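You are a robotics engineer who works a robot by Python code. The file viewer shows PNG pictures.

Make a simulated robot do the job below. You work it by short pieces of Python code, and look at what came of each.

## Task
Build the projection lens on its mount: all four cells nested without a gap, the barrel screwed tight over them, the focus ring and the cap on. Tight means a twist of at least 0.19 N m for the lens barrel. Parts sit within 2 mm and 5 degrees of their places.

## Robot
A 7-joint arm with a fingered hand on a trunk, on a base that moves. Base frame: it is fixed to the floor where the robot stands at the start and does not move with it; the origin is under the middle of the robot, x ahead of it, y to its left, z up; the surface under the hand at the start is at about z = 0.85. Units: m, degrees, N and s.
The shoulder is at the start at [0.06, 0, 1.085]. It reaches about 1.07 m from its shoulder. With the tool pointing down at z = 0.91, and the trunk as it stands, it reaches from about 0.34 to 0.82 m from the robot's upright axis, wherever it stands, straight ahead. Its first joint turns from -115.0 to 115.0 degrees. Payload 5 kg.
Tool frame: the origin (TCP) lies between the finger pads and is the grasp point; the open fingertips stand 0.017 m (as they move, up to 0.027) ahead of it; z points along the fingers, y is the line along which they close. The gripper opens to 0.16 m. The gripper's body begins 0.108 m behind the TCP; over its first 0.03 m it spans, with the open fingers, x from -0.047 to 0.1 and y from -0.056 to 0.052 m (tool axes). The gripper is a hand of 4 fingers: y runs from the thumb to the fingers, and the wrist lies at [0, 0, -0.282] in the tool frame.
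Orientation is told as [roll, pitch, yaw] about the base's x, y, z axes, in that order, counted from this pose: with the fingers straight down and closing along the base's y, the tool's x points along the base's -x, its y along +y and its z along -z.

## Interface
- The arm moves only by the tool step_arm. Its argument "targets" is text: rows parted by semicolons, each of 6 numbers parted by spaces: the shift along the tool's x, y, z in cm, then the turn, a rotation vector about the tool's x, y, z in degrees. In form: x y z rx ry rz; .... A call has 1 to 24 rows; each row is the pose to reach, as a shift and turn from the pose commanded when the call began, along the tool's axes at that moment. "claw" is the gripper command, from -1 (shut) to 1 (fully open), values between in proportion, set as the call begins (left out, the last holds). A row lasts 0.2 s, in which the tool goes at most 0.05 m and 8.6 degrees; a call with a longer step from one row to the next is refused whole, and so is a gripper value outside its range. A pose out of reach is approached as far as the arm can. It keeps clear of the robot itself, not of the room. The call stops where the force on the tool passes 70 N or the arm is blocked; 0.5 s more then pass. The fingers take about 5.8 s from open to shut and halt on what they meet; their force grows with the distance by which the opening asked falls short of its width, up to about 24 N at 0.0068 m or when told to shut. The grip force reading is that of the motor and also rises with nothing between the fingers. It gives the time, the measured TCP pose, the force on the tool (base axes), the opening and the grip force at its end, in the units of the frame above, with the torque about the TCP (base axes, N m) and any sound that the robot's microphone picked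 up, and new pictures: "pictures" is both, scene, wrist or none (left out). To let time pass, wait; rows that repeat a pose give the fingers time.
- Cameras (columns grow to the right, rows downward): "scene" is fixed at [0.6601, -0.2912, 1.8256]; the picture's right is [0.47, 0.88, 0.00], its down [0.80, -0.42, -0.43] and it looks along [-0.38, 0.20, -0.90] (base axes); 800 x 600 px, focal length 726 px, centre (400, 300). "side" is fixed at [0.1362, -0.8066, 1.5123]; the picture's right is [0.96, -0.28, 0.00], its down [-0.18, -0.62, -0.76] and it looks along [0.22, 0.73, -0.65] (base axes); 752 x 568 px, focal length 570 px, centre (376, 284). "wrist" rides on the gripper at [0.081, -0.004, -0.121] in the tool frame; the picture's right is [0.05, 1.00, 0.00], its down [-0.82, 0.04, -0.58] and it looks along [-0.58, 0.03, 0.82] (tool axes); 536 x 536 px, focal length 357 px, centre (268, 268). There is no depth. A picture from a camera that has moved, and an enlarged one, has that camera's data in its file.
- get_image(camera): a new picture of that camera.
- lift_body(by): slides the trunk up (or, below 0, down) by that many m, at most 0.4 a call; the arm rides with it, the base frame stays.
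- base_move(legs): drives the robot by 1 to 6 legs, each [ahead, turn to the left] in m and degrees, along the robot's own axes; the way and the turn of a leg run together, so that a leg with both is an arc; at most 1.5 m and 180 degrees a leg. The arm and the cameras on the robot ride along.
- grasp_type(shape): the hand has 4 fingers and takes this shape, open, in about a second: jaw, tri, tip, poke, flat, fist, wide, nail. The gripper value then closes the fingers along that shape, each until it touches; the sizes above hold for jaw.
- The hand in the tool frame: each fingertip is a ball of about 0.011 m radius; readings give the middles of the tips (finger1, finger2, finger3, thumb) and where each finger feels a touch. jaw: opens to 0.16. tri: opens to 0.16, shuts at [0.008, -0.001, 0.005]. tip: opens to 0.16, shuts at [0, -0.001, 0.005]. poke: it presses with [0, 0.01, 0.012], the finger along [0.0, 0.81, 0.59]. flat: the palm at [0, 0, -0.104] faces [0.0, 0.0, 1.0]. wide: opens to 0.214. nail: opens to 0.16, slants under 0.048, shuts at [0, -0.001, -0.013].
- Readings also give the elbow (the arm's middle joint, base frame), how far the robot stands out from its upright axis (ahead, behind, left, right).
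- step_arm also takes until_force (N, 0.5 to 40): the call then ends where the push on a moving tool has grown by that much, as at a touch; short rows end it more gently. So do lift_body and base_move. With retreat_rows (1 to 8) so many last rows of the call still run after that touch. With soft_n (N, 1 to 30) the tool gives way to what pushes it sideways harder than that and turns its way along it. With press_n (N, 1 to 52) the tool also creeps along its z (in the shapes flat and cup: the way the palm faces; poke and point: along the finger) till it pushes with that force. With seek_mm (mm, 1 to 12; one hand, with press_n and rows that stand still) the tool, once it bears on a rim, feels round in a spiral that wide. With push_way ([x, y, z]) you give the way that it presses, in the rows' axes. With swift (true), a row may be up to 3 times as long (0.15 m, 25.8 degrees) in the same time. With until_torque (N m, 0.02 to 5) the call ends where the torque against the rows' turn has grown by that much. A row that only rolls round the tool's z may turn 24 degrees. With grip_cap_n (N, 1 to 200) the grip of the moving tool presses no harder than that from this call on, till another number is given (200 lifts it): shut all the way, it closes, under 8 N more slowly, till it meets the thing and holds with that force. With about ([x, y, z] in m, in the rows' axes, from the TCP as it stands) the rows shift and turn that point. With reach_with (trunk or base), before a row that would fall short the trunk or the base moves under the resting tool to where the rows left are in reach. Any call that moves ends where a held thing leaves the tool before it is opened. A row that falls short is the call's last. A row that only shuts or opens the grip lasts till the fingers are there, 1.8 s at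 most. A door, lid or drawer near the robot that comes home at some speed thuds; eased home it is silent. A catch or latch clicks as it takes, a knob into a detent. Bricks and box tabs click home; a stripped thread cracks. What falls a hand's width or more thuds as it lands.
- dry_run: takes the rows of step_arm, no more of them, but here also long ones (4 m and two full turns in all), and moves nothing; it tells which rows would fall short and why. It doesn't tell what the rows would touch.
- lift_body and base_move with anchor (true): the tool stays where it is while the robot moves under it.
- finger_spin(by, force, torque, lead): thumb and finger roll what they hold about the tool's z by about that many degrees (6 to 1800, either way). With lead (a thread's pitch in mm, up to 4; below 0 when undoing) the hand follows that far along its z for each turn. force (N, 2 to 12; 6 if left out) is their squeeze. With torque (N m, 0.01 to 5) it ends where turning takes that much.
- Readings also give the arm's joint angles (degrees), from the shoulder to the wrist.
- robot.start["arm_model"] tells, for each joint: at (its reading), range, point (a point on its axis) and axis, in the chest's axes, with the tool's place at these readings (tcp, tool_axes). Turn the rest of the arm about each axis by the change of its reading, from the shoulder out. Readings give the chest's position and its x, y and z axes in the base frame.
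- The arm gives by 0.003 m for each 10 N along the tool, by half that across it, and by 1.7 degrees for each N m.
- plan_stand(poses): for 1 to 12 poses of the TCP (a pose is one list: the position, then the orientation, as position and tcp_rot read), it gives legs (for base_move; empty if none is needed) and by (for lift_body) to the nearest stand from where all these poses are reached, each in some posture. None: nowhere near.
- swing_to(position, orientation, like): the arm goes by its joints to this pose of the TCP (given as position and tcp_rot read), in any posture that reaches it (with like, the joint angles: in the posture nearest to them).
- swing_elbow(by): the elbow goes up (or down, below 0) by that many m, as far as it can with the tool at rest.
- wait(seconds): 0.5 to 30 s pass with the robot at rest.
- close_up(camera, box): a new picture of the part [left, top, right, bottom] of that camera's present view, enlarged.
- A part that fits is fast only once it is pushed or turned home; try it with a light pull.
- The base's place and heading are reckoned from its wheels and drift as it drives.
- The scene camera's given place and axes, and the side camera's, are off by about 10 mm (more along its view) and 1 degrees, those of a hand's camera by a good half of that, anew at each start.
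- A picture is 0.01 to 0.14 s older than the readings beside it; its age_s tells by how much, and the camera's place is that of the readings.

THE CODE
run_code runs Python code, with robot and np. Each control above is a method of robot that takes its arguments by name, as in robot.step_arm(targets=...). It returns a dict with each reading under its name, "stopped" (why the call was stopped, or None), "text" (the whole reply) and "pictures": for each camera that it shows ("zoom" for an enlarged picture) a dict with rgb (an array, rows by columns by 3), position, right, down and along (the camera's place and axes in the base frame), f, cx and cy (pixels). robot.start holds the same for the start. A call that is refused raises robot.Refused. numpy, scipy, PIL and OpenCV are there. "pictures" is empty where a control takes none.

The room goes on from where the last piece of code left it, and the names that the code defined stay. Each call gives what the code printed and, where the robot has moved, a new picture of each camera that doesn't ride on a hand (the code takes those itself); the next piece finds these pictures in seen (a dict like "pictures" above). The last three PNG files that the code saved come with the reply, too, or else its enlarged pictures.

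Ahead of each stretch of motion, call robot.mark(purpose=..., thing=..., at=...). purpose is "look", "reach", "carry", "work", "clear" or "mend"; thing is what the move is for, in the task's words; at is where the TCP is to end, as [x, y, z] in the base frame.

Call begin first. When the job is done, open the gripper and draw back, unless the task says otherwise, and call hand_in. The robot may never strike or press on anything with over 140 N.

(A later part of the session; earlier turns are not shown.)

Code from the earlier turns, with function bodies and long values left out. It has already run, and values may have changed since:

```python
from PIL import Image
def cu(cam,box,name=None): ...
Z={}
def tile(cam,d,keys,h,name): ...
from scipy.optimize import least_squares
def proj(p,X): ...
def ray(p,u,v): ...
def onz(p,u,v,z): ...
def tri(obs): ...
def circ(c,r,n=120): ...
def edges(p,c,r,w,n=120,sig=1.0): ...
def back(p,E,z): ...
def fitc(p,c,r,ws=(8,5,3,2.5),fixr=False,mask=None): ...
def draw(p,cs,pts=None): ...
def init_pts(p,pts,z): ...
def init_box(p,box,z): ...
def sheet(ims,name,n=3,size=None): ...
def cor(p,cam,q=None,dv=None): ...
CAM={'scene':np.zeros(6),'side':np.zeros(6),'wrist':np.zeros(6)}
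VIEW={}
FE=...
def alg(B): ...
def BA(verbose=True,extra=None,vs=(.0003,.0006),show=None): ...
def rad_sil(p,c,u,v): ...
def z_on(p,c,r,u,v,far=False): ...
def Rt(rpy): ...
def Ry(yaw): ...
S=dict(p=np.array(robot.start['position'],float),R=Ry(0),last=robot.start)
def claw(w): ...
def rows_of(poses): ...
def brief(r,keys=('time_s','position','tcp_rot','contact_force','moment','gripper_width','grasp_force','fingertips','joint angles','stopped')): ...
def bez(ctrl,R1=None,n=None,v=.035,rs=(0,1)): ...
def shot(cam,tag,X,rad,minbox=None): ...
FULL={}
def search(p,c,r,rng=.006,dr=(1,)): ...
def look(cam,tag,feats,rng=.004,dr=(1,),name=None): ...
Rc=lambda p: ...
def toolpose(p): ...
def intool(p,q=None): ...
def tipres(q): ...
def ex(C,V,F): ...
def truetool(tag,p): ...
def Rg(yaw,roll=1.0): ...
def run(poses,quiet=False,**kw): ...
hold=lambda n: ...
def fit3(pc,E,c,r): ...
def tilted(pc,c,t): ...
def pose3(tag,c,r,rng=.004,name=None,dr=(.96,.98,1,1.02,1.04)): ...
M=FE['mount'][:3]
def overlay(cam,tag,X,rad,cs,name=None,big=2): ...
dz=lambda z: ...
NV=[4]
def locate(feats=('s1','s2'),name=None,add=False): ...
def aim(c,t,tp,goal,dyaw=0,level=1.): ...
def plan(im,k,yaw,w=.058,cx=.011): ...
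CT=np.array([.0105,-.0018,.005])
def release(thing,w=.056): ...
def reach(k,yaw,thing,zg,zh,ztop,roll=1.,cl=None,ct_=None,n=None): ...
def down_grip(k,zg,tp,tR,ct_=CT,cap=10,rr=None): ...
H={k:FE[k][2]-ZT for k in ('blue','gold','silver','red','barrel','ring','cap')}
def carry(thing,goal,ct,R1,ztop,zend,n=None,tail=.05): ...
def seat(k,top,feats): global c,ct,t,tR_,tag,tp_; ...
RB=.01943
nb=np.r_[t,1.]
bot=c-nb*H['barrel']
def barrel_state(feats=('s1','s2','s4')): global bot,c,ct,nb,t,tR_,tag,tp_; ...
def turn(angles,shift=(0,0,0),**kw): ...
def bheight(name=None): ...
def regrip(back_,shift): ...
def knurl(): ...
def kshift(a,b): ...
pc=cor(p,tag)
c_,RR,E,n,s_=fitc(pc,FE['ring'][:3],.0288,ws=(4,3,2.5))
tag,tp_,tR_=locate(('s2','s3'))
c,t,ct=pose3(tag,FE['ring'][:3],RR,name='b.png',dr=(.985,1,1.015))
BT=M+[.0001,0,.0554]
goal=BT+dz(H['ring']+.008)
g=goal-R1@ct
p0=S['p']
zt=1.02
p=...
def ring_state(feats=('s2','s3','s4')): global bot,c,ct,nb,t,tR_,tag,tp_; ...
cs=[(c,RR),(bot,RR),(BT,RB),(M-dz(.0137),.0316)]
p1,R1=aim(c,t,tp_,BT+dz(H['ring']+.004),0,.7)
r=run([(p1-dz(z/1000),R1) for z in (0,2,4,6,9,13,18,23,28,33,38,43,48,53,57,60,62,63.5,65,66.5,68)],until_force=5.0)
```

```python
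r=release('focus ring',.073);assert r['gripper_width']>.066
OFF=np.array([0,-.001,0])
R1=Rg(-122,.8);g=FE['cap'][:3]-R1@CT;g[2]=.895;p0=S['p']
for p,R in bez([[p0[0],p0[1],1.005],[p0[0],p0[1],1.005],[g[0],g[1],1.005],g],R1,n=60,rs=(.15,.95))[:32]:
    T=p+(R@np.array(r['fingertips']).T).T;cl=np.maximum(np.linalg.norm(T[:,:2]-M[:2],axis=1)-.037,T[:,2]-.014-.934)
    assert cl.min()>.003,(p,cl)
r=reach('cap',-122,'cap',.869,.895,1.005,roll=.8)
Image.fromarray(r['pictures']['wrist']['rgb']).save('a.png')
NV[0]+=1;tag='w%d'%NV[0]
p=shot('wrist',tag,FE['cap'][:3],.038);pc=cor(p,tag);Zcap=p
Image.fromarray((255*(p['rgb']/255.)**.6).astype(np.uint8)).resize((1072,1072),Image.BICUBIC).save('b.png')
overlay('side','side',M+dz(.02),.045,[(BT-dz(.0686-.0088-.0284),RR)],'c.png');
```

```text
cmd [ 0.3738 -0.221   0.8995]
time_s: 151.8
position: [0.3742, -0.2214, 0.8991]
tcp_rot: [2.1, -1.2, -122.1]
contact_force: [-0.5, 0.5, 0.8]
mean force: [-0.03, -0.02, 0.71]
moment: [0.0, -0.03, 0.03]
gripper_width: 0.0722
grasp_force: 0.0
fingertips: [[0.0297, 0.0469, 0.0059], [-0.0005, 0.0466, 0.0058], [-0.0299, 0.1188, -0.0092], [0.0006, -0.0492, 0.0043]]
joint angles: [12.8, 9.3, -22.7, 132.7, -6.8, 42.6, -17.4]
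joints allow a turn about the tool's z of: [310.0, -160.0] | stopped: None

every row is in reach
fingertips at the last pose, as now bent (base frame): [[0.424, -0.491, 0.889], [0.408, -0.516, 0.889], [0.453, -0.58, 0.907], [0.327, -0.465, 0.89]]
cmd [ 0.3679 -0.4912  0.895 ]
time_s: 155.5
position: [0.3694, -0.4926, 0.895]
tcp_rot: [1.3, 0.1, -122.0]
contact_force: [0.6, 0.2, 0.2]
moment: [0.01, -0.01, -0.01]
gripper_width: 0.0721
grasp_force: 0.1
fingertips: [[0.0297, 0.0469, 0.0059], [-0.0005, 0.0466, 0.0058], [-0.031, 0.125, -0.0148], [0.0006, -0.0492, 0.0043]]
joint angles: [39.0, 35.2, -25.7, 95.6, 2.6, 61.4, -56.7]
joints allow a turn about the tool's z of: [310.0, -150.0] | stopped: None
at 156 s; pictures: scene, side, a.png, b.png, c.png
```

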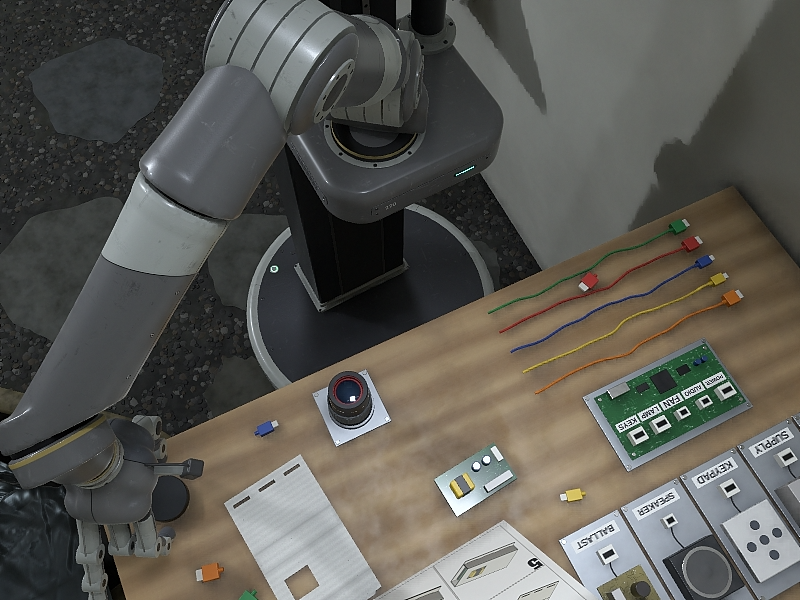

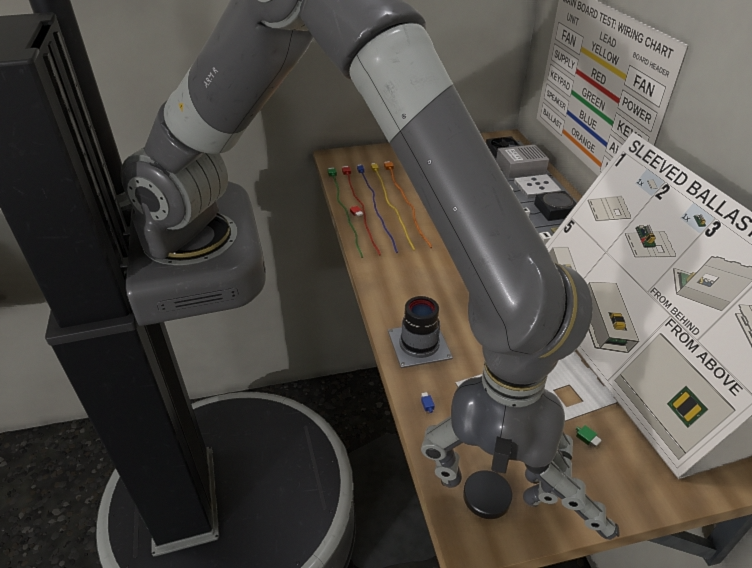

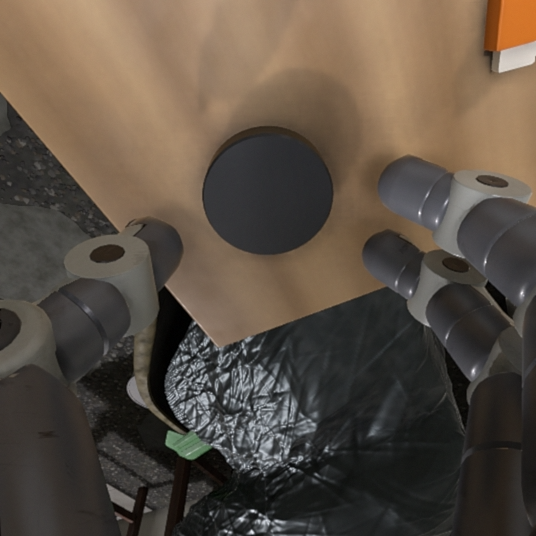

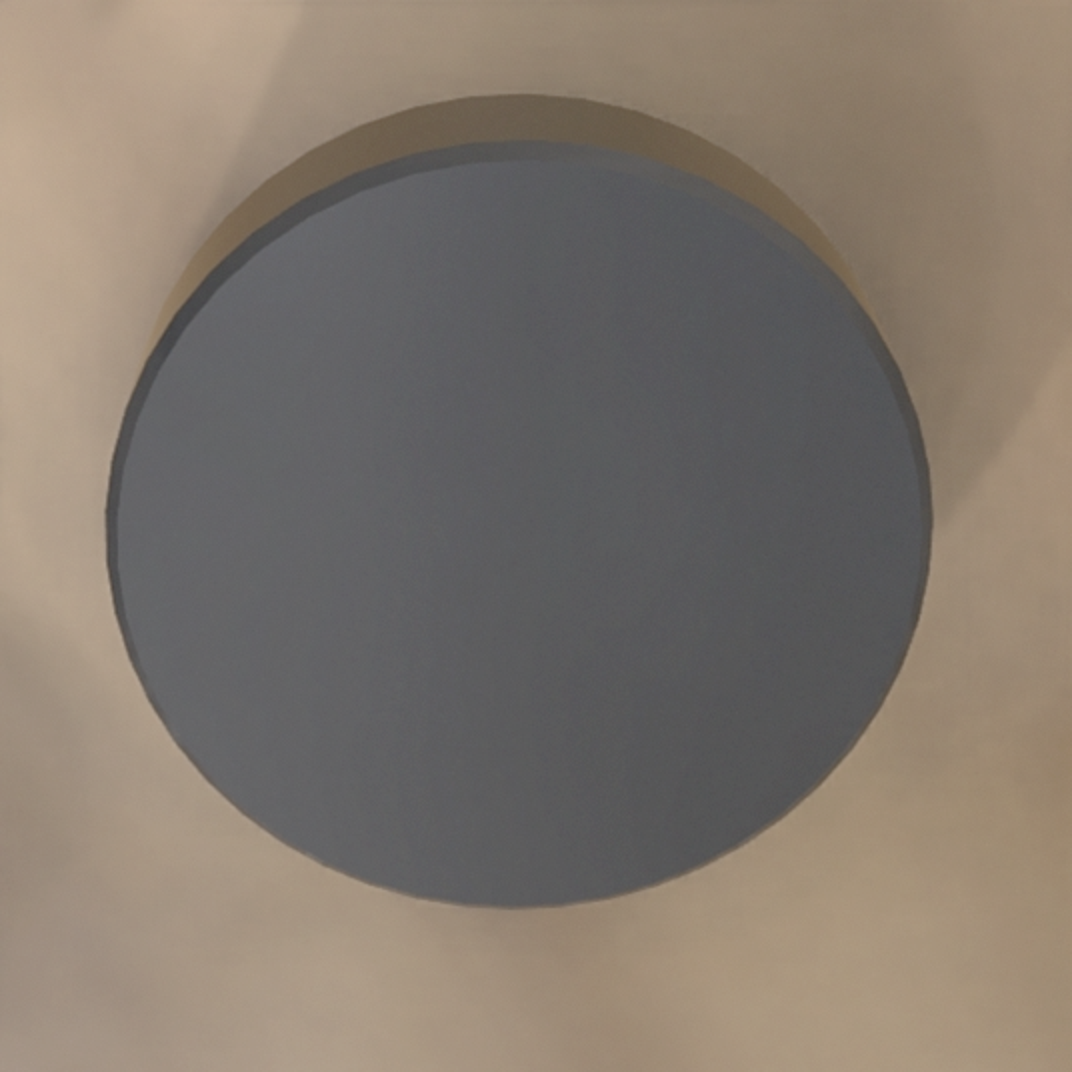

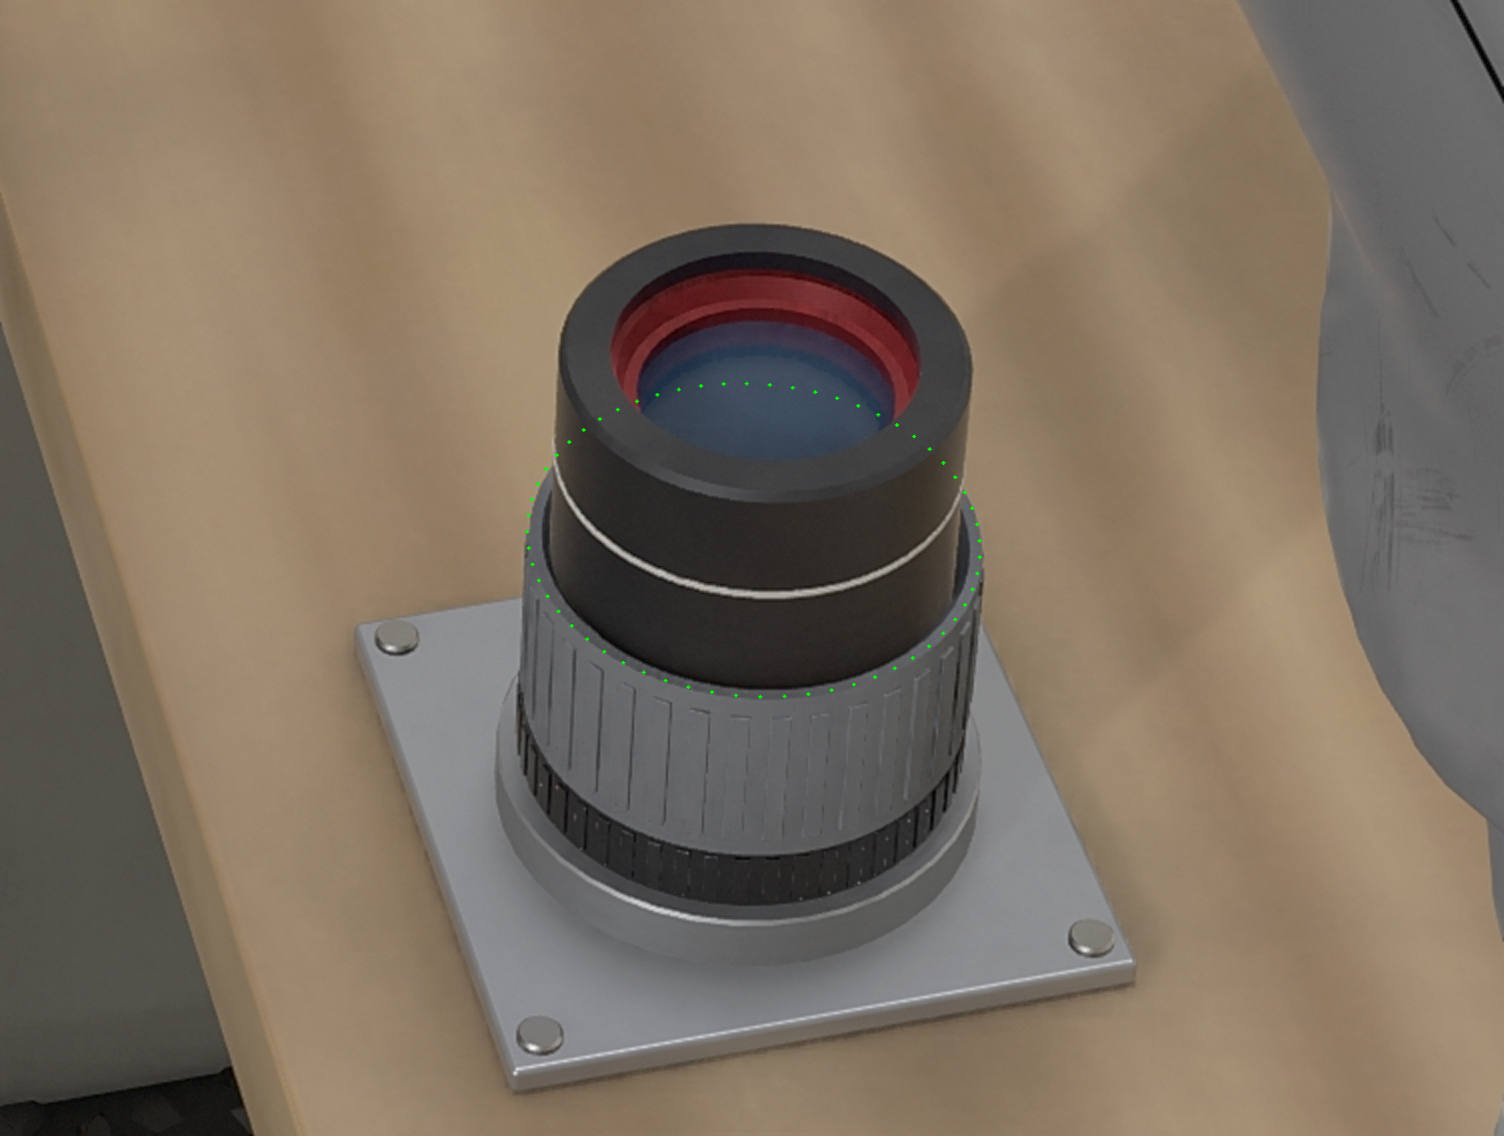

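```python
RC=.0289
c,t,ct=pose3(tag,FE['cap'][:3],RC,name='b.png',dr=(.98,1,1.02))
pc=cor(Zcap,tag);print('wall',c[2]-z_on(pc,c,RC,260,47))
ps_=cor(Z['side','cap'],'side');print('side wall',z_on(ps_,FE['cap'],.0289,400,452)-z_on(ps_,FE['cap'],.0289,400,492))
tp_,tR_=toolpose(FULL['p'])
R1=Rg(-122,.3)
g=c-R1@np.array([.011,-.0015,.005]);g[2]=c[2]+.0040
p1=S['p']+g-tp_;print(p1)
r=run([(p1+dz(z/1000),R1) for z in (20,15,10,6,3.5,2,1,0,-1,-2,-3,-4)],until_force=2.0)
NV[0]+=1;tag='w%d'%NV[0]
c,t,ct=pose3(tag,c,RC,dr=(.98,1,1.02))
overlay('side','side',c,.055,[],'c.png');
```

```text
w30 centre [ 372.59 -478.68  866.99] tilt(deg, toward x,y) [ 0.06 -0.12] in tool [12.03 -3.87 28.34] n 200 rms 0.023
wall 0.011325748973428529
side wall 0.011317810062750788
[ 0.367  -0.4893  0.8706]
(z resynced)
cmd [ 0.367  -0.4893  0.8696]
time_s: 158.4
position: [0.3692, -0.491, 0.8696]
tcp_rot: [0.8, -0.1, -122.0]
contact_force: [0.5, -0.7, 0.1]
moment: [0.04, 0.04, -0.04]
gripper_width: 0.0722
grasp_force: 0.1
fingertips: [[0.0297, 0.0469, 0.0059], [-0.0005, 0.0466, 0.0058], [-0.031, 0.125, -0.0148], [0.0006, -0.0492, 0.0043]]
touch: [-, -, -, [-0.0002, -0.0554, 0.0179]]
joint angles: [39.4, 37.4, -24.9, 96.3, 4.2, 58.6, -56.3]
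joints allow a turn about the tool's z of: [310.0, -150.0]
stopped in row 12: the force on the tool changed by as much as was asked; the commanded pose now lies on the row's line, as far along as the tool got | stopped: stopped in row 12: the force on the tool changed by as much as was asked; the commanded pose now lies on the row's line, as far along as the tool got

w31 centre [ 372.81 -479.44  866.71] tilt(deg, toward x,y) [ 0.05 -0.15] in tool [11.2  -1.35  2.96] n 200 rms 0.03
at 158 s; pictures: scene, side, b.png, c.png
```

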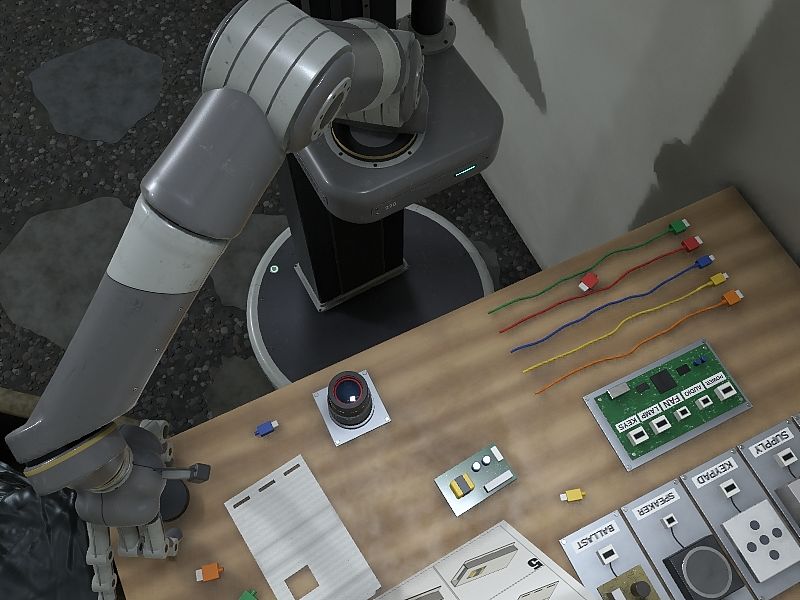

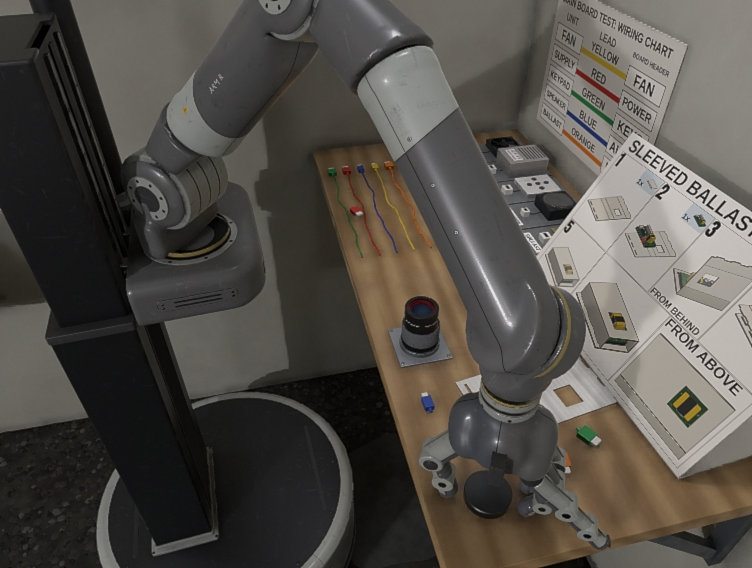

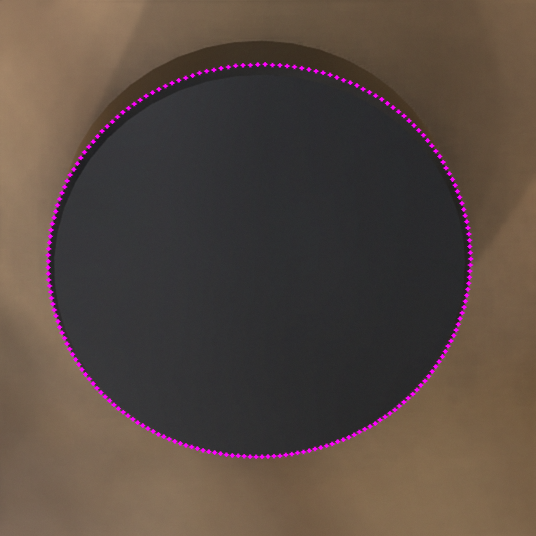

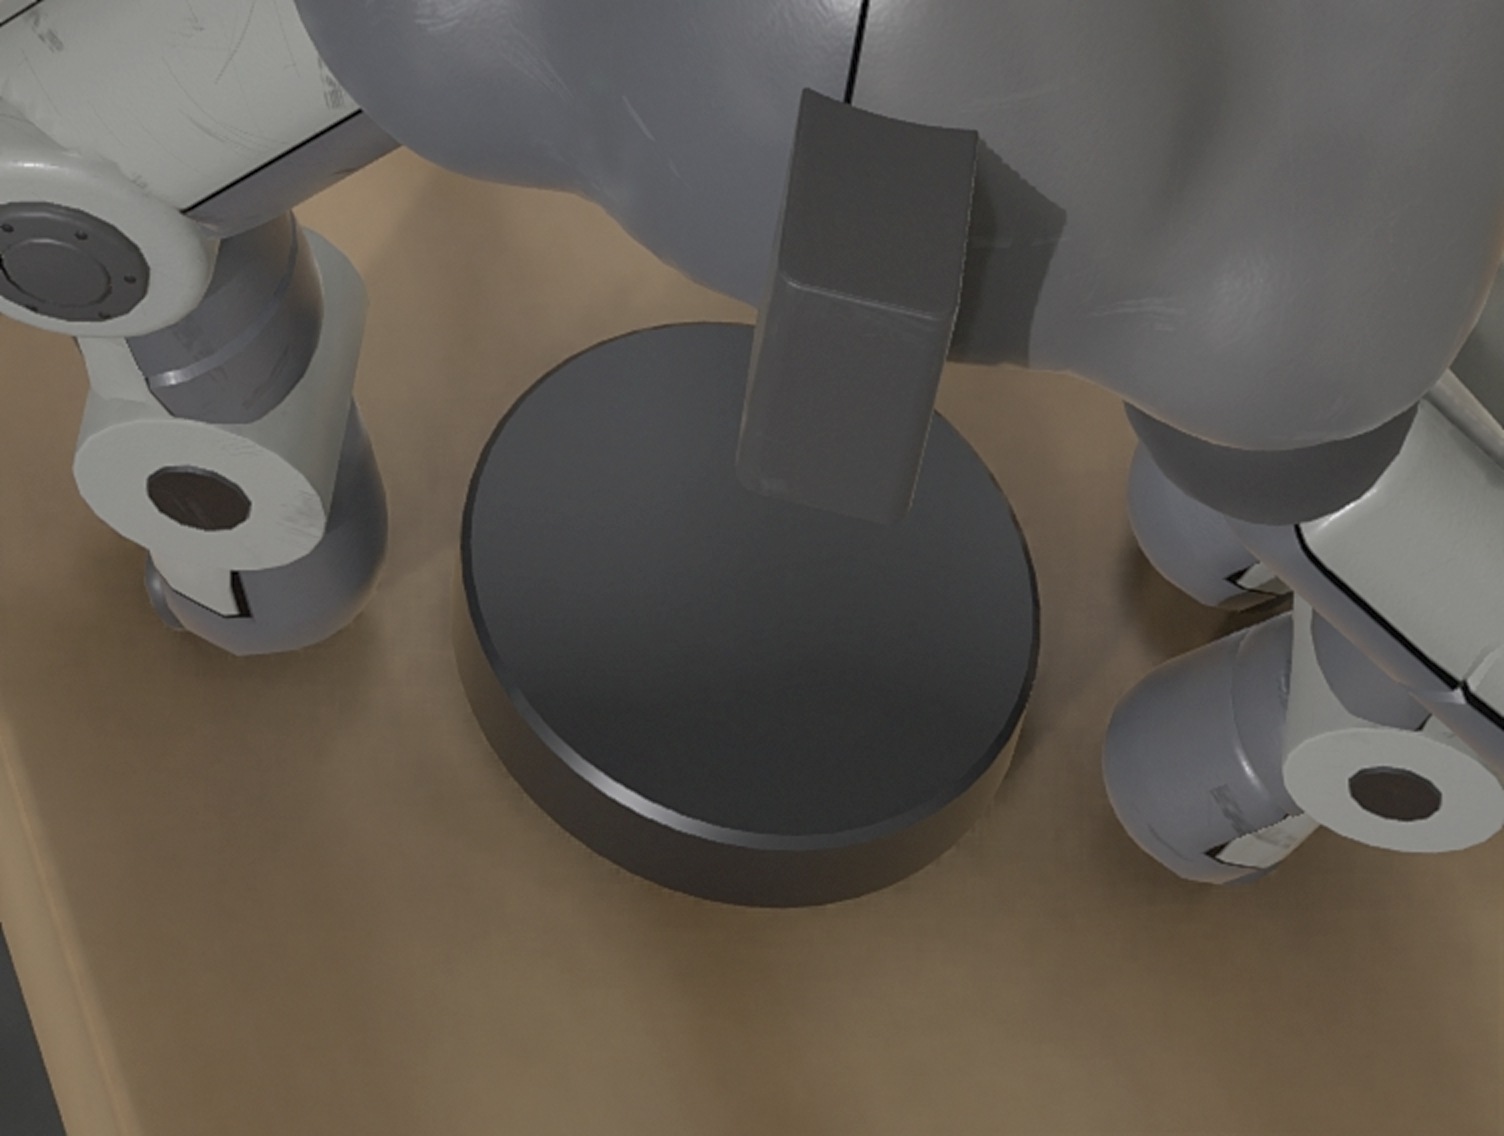

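```python
p1=S['p']-dz(.0007);R1=Rg(-122,-.3)
r=run([(p1,R1)]*7,claw=-1,grip_cap_n=10,pictures='wrist')
NV[0]+=1;tag='w%d'%NV[0]
c,t,ct=pose3(tag,c,RC,dr=(.98,1,1.02),name='b.png')
overlay('side','side',c,.055,[],'c.png');
```

```text
cmd [ 0.367  -0.4893  0.8689]
time_s: 160.2
position: [0.3691, -0.4906, 0.8699]
tcp_rot: [0.0, -0.1, -122.0]
contact_force: [0.9, -1.0, 3.3]
mean force: [0.71, -0.26, 2.64]
moment: [-0.02, -0.08, -0.01]
gripper_width: 0.0493
grasp_force: 10.4
fingertips: [[0.0301, 0.033, 0.0062], [-0.0006, 0.0387, 0.0062], [-0.0306, 0.1148, -0.0071], [-0.0001, -0.0368, 0.0041]]
touch: [[0.0266, 0.0266, 0.0079], [0.0024, 0.0329, 0.0109], -, [0.0021, -0.0269, 0.0064]]
joint angles: [39.1, 37.7, -25.1, 95.8, 3.5, 59.5, -56.0]
joints allow a turn about the tool's z of: [310.0, -150.0] | stopped: None

w32 centre [ 374.72 -480.42  866.82] tilt(deg, toward x,y) [ 0.18 -0.22] in tool [11.21  0.39  3.18] n 179 rms 0.063
at 160 s; pictures: scene, side, b.png, c.png
```

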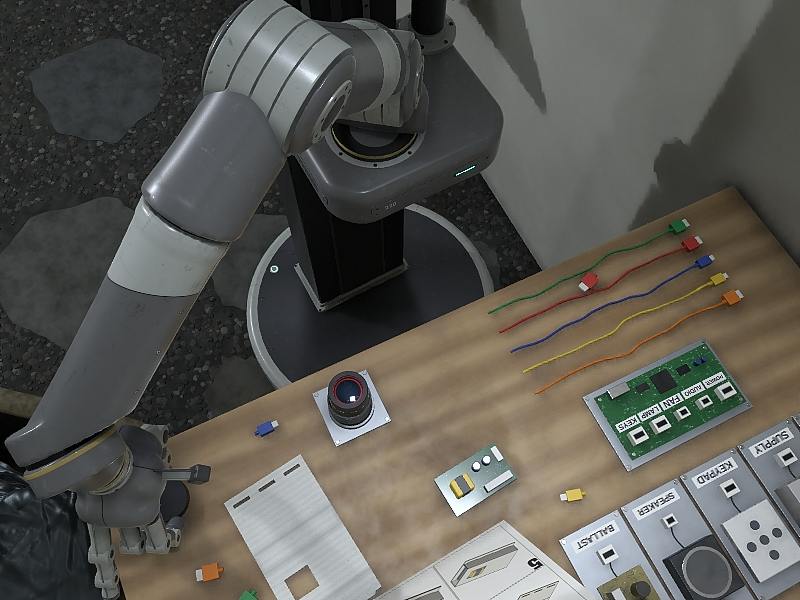

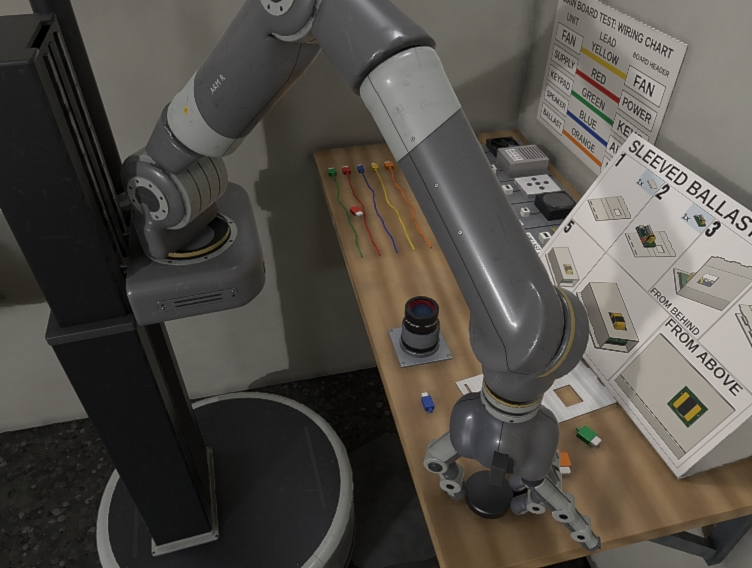

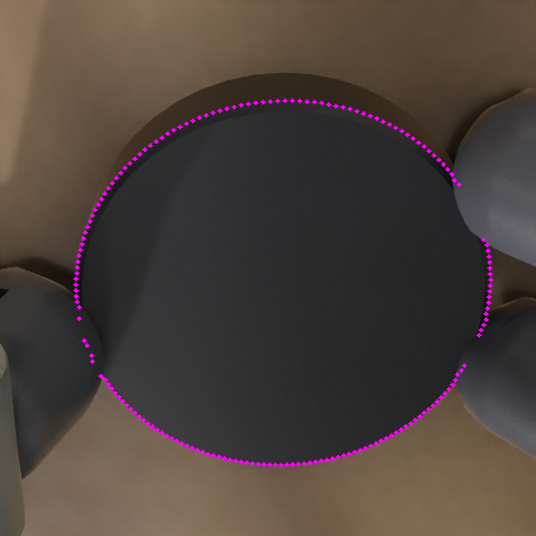

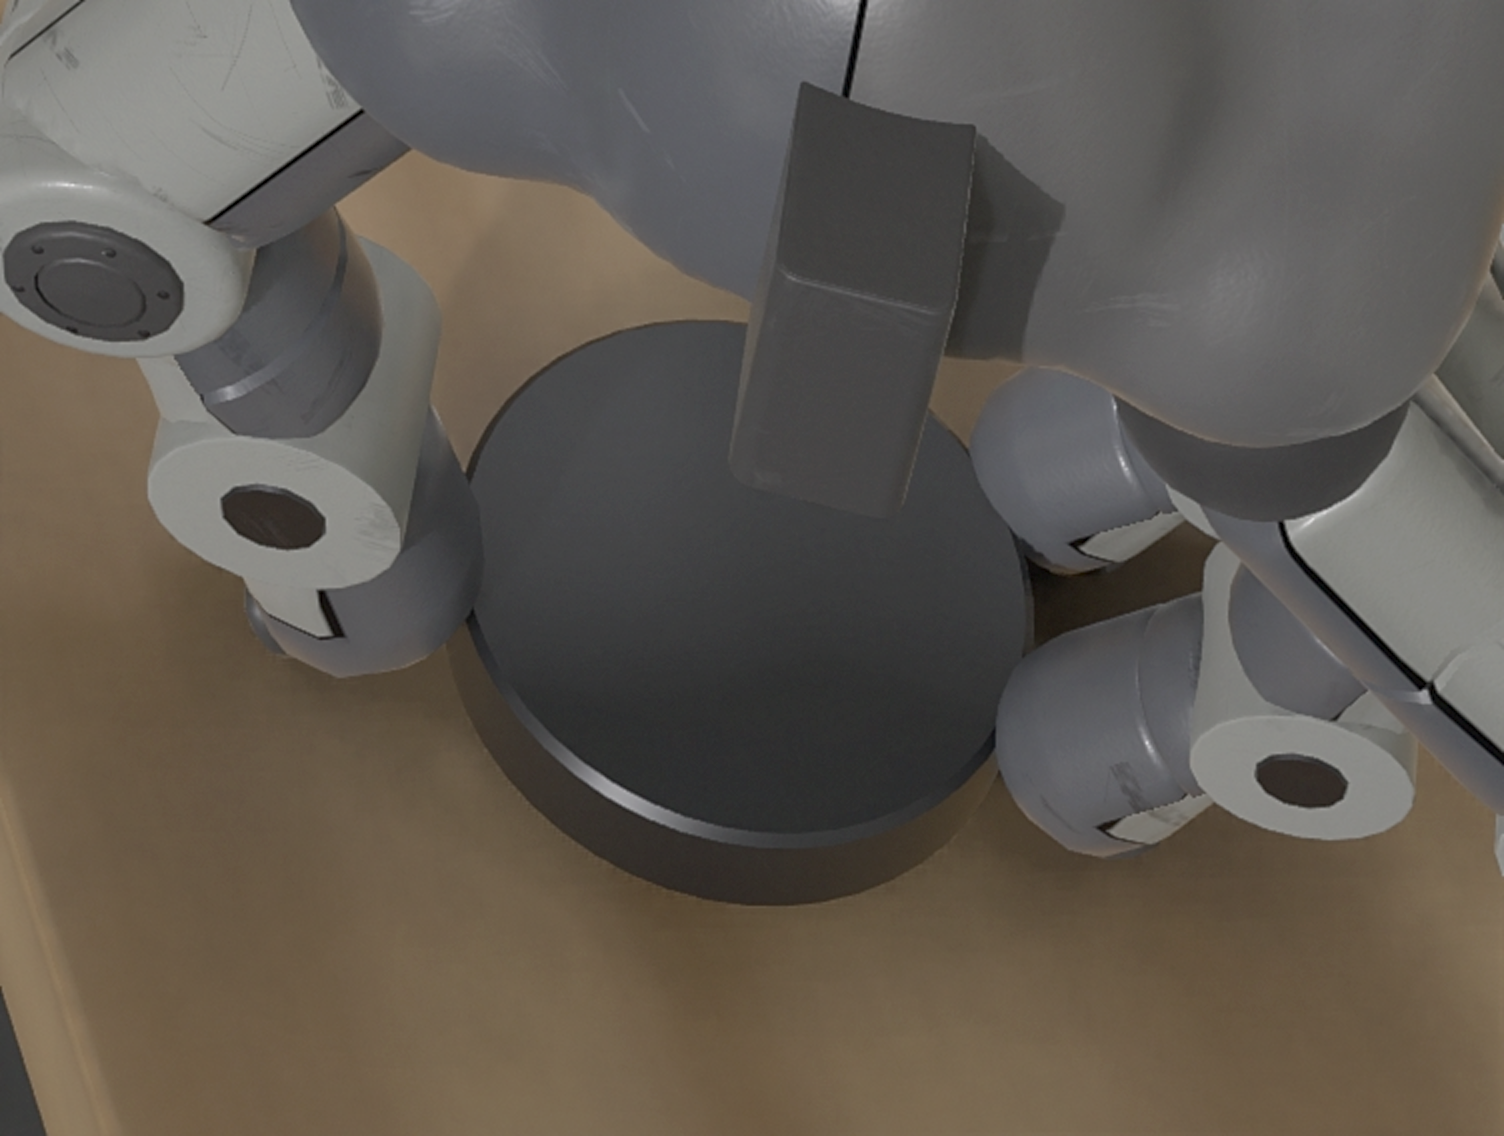

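```python
HC=.0113;ct0=ct.copy()
OFF=np.array([.0003,-.0013,0]);R1=Rt([0,-.1,-122]);goal=BT+dz(HC+.011);g=goal-R1@ct
robot.mark(purpose='carry',thing='cap',at=list(g-dz(.02)))
r=run([(S['p']+dz(z),S['R']) for z in (.005,.013)])
NV[0]+=1;tag='w%d'%NV[0]
c,t,ct=pose3(tag,c+dz(.012),RC,dr=(.98,1,1.02))
assert np.linalg.norm(ct-ct0)<.0013 and r['gripper_width']>.046
g=goal-R1@ct-OFF;p0=S['p']
path=bez([[p0[0],p0[1],.98],[p0[0],p0[1]+.03,1.0],[g[0],g[1],1.0],g+dz(.03),g],R1)
for p,R in path:
    q=p+R@ct;assert np.linalg.norm((q-BT)[:2])>.1 or q[2]-HC>BT[2]+.008
r=run(path)
def cap_state(feats=('s2','s3')):
    global tag,tp_,tR_,c,t,ct,bot,nb
    tag,tp_,tR_=locate(feats)
    c,t,ct=pose3(tag,tp_+tR_@ct,RC,rng=.003,dr=(.985,1,1.015),name='a.png');nb=np.r_[t,1.];bot=c-nb*HC;print('rel barrel top: top',((c-BT)*1e3).round(2),'bottom',((bot-BT)*1e3).round(2))
cap_state()
cs=[(c,RC),(bot,RC),(BT-dz(.0168),.026),(M-dz(.0137),.0316)]
overlay('side','side',BT,.045,cs,'b.png');overlay('wrist',tag,BT+dz(.01),.05,cs,'c.png');
```

```text
cmd [ 0.367  -0.4893  0.8819]
time_s: 161.1
position: [0.3669, -0.4897, 0.881]
tcp_rot: [-0.1, -0.1, -122.0]
contact_force: [-0.2, -0.3, -1.1]
moment: [0.03, -0.01, 0.0]
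gripper_width: 0.0491
grasp_force: 9.9
fingertips: [[0.0301, 0.033, 0.0062], [0.0006, 0.0386, 0.0066], [-0.0302, 0.0981, 0.0027], [-0.0001, -0.0368, 0.0041]]
touch: [[0.0253, 0.0257, 0.0059], [0.0029, 0.0296, 0.0058], -, [0.0029, -0.0275, 0.0068]]
joint angles: [38.9, 36.6, -25.6, 95.5, 2.3, 61.1, -56.1]
joints allow a turn about the tool's z of: [310.0, -150.0] | stopped: None

w33 centre [ 372.26 -479.83  878.84] tilt(deg, toward x,y) [-0.52 -0.41] in tool [11.16  0.16  3.57] n 177 rms 0.069
cmd [ 0.3729 -0.2205  0.9598]
time_s: 164.6
position: [0.3735, -0.2198, 0.958]
tcp_rot: [0.2, 0.0, -122.0]
contact_force: [-0.3, -0.7, 1.2]
moment: [-0.05, -0.01, 0.02]
gripper_width: 0.0491
grasp_force: 9.9
fingertips: [[0.0301, 0.033, 0.0062], [0.0006, 0.0386, 0.0066], [-0.0303, 0.0942, 0.0039], [-0.0001, -0.0368, 0.0041]]
touch: [[0.0252, 0.0258, 0.0058], [0.0027, 0.0295, 0.0061], -, [0.0019, -0.0279, 0.0066]]
joint angles: [12.6, 3.3, -23.0, 128.1, -13.4, 56.9, -19.9]
joints allow a turn about the tool's z of: [190.0, -150.0] | stopped: None

w34 s2 d [-0.46  3.46] r 3.15 2.97 n 45 0.73
w34 s3 d [ 0.58 -1.37] r 3.08 2.77 n 37 0.76
w34 view [0. 0. 0.] cost 0.0 true-cmd [ 0.06  3.13 -1.49]
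w34 centre [ 379.   -207.95  954.78] tilt(deg, toward x,y) [-0.95 -0.73] in tool [11.15  0.15  3.54] n 174 rms 0.075
rel barrel top: top [-0.23  4.43 20.88] bottom [-0.04  4.57  9.58]
at 165 s; pictures: scene, side, a.png, b.png, c.png
```

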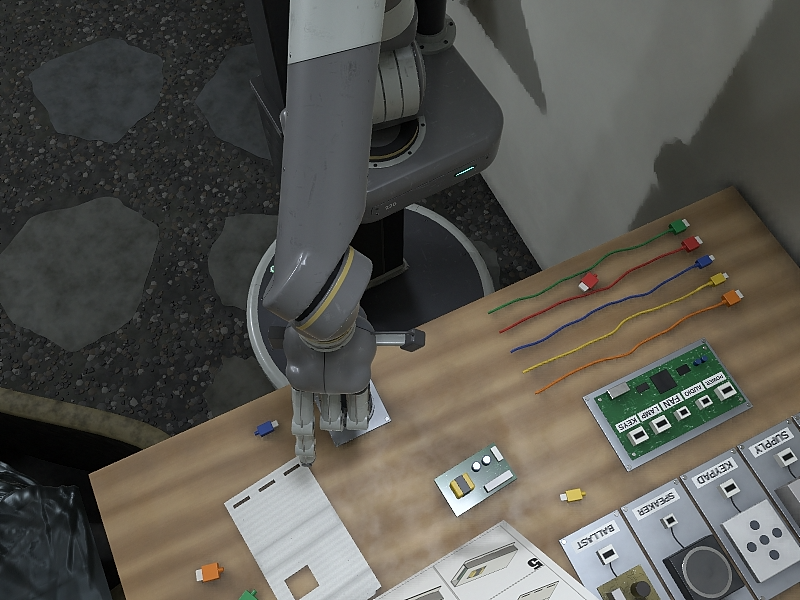

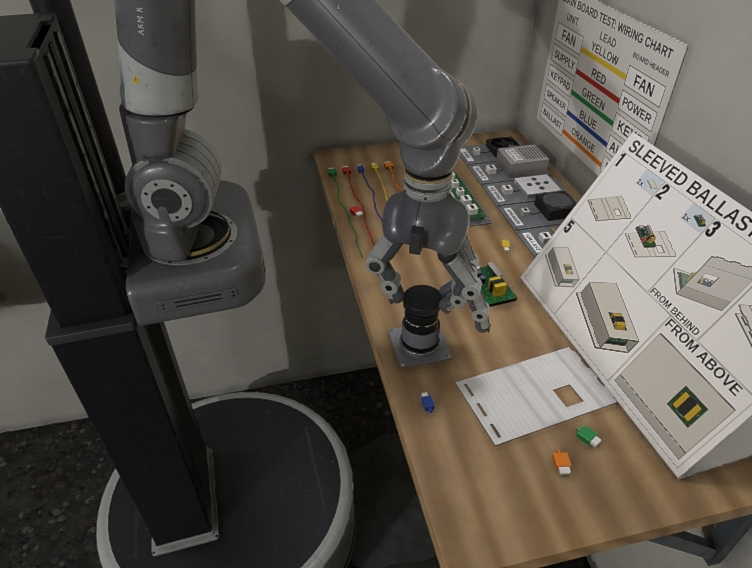

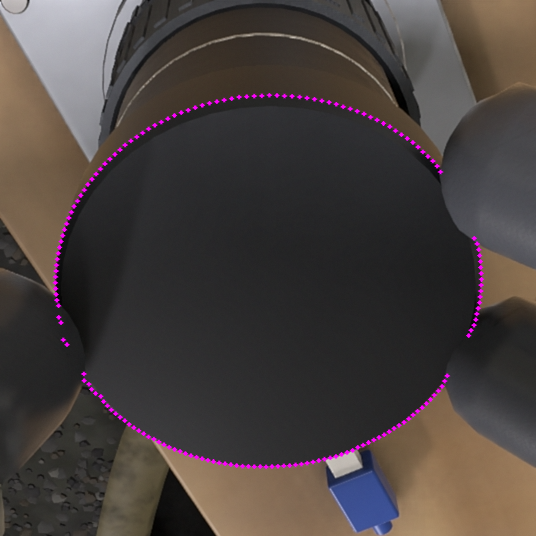

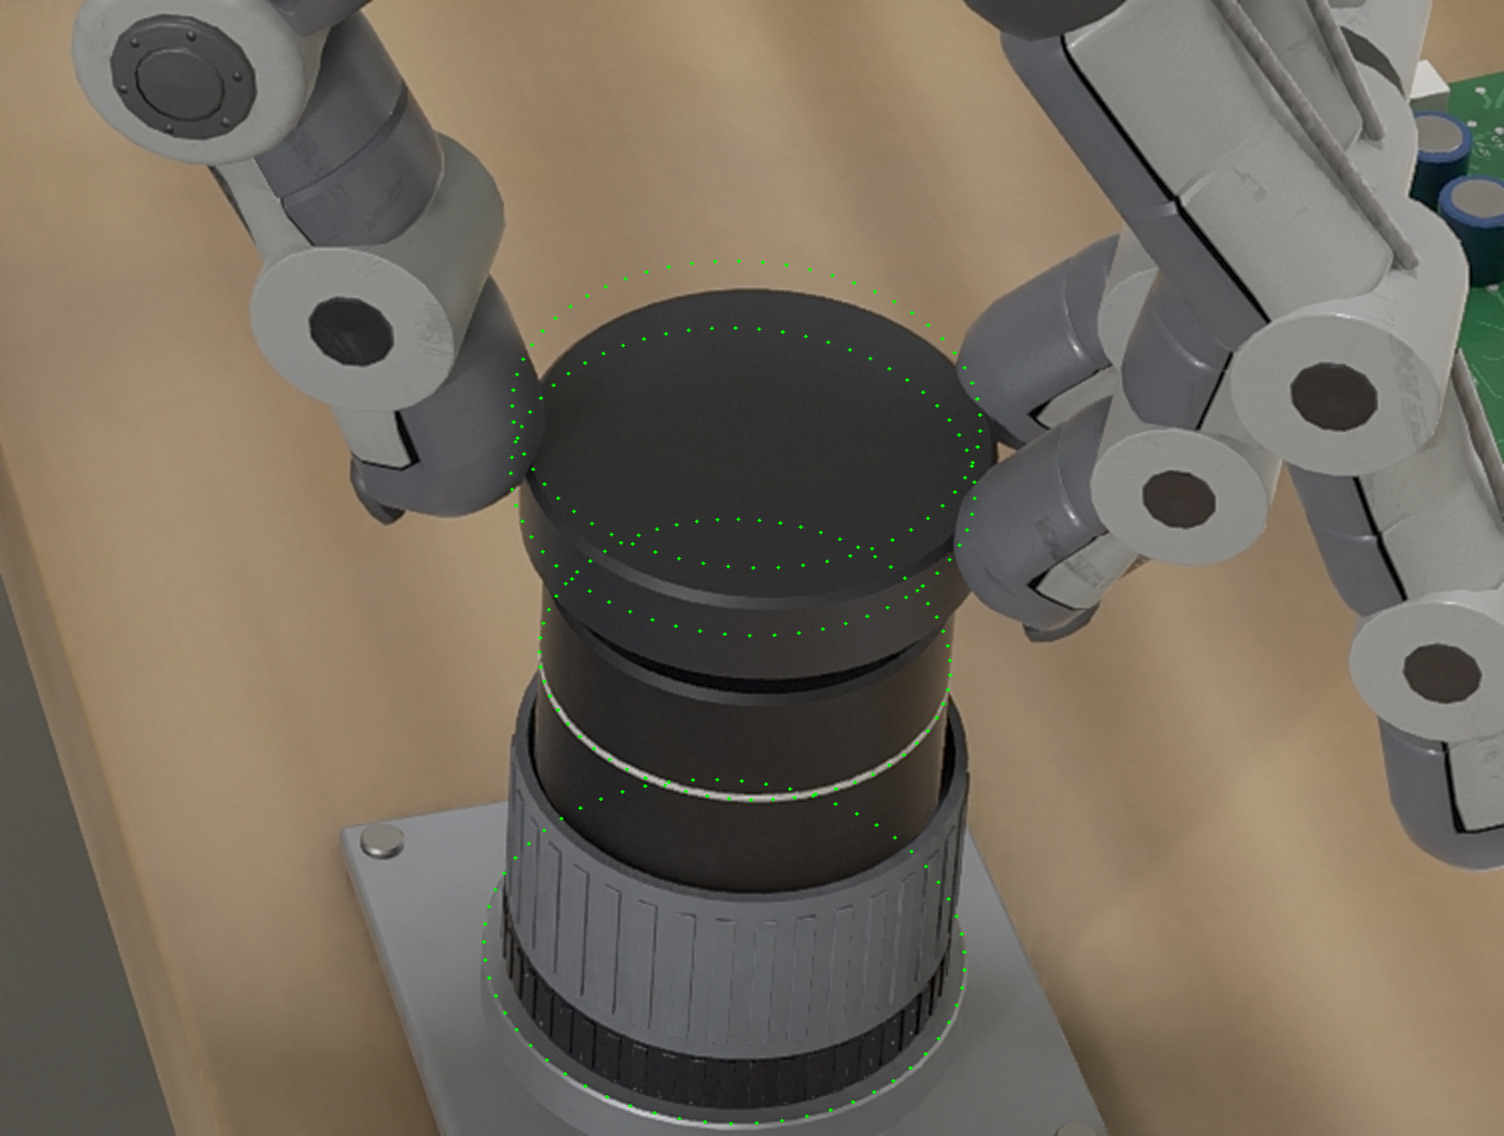

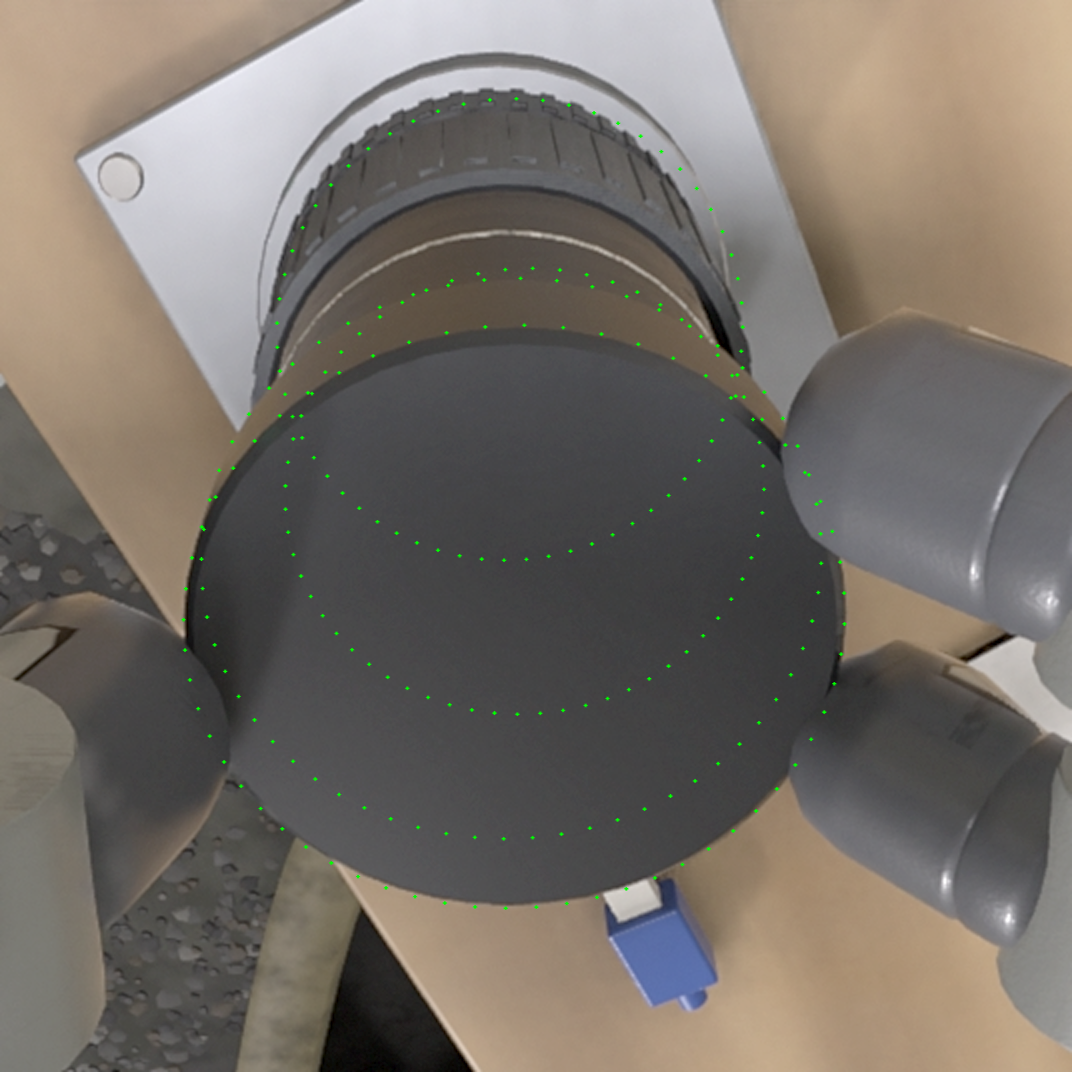

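```python
def locate(feats=('s1','s2'),name=None,add=False):
    NV[0]+=1;tag='w%d'%NV[0]
    os_=[o for o in look('wrist',tag,feats,rng=.007,name=name,dr=(.985,1,1.015)) if o['n']>=75]
    def f(dv):
        R=[(dv-[0,-.0027,.0003,0,0,0])/np.array([.001]*3+[.0007]*3)]
        for o in os_:
            q=FE[o['feat']];c,r,e=alg(back(cor(o['p'],tag,CAM['wrist'],dv),o['E'],q[2])[:,:2]);s=o.get('s',.0001)
            R.append(np.r_[(c-q[:2])/s,(r-q[3])/(.001 if o.get('pt') else s)])
        return np.concatenate(R)
    s=least_squares(f,np.zeros(6),x_scale=1e-3,loss='soft_l1',f_scale=2);VIEW[tag]=s.x
    tp,tR=truetool(tag,FULL['p'])
    print(tag,'view',(s.x[:3]*1e3).round(2),'cost',round(s.cost,1),'true-cmd',((tp-S['p'])*1e3).round(2))
    return tag,tp,tR
RC=.0293
cap_state()
cs=[(c,RC),(bot,RC),(BT-dz(.0168),.026),(M-dz(.0137),.0316)]
overlay('side','side',BT,.045,cs,'b.png');overlay('wrist',tag,BT+dz(.01),.05,cs,'c.png');
```

```text
w35 s2 d [0.03 4.27] r 2.75 2.97 n 120 0.57
w35 s3 d [-0.18  4.14] r 2.64 2.77 n 120 0.1
w35 view [ 0.13 -4.08  0.5 ] cost 1.0 true-cmd [ 0.19 -0.97 -0.98]
w35 centre [ 378.72 -212.92  953.57] tilt(deg, toward x,y) [-0.98 -0.63] in tool [10.18  0.25  5.25] n 172 rms 0.075
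rel barrel top: top [-0.52 -0.54 19.67] bottom [-0.32 -0.42  8.37]
at 165 s; pictures: a.png, b.png, c.png
```

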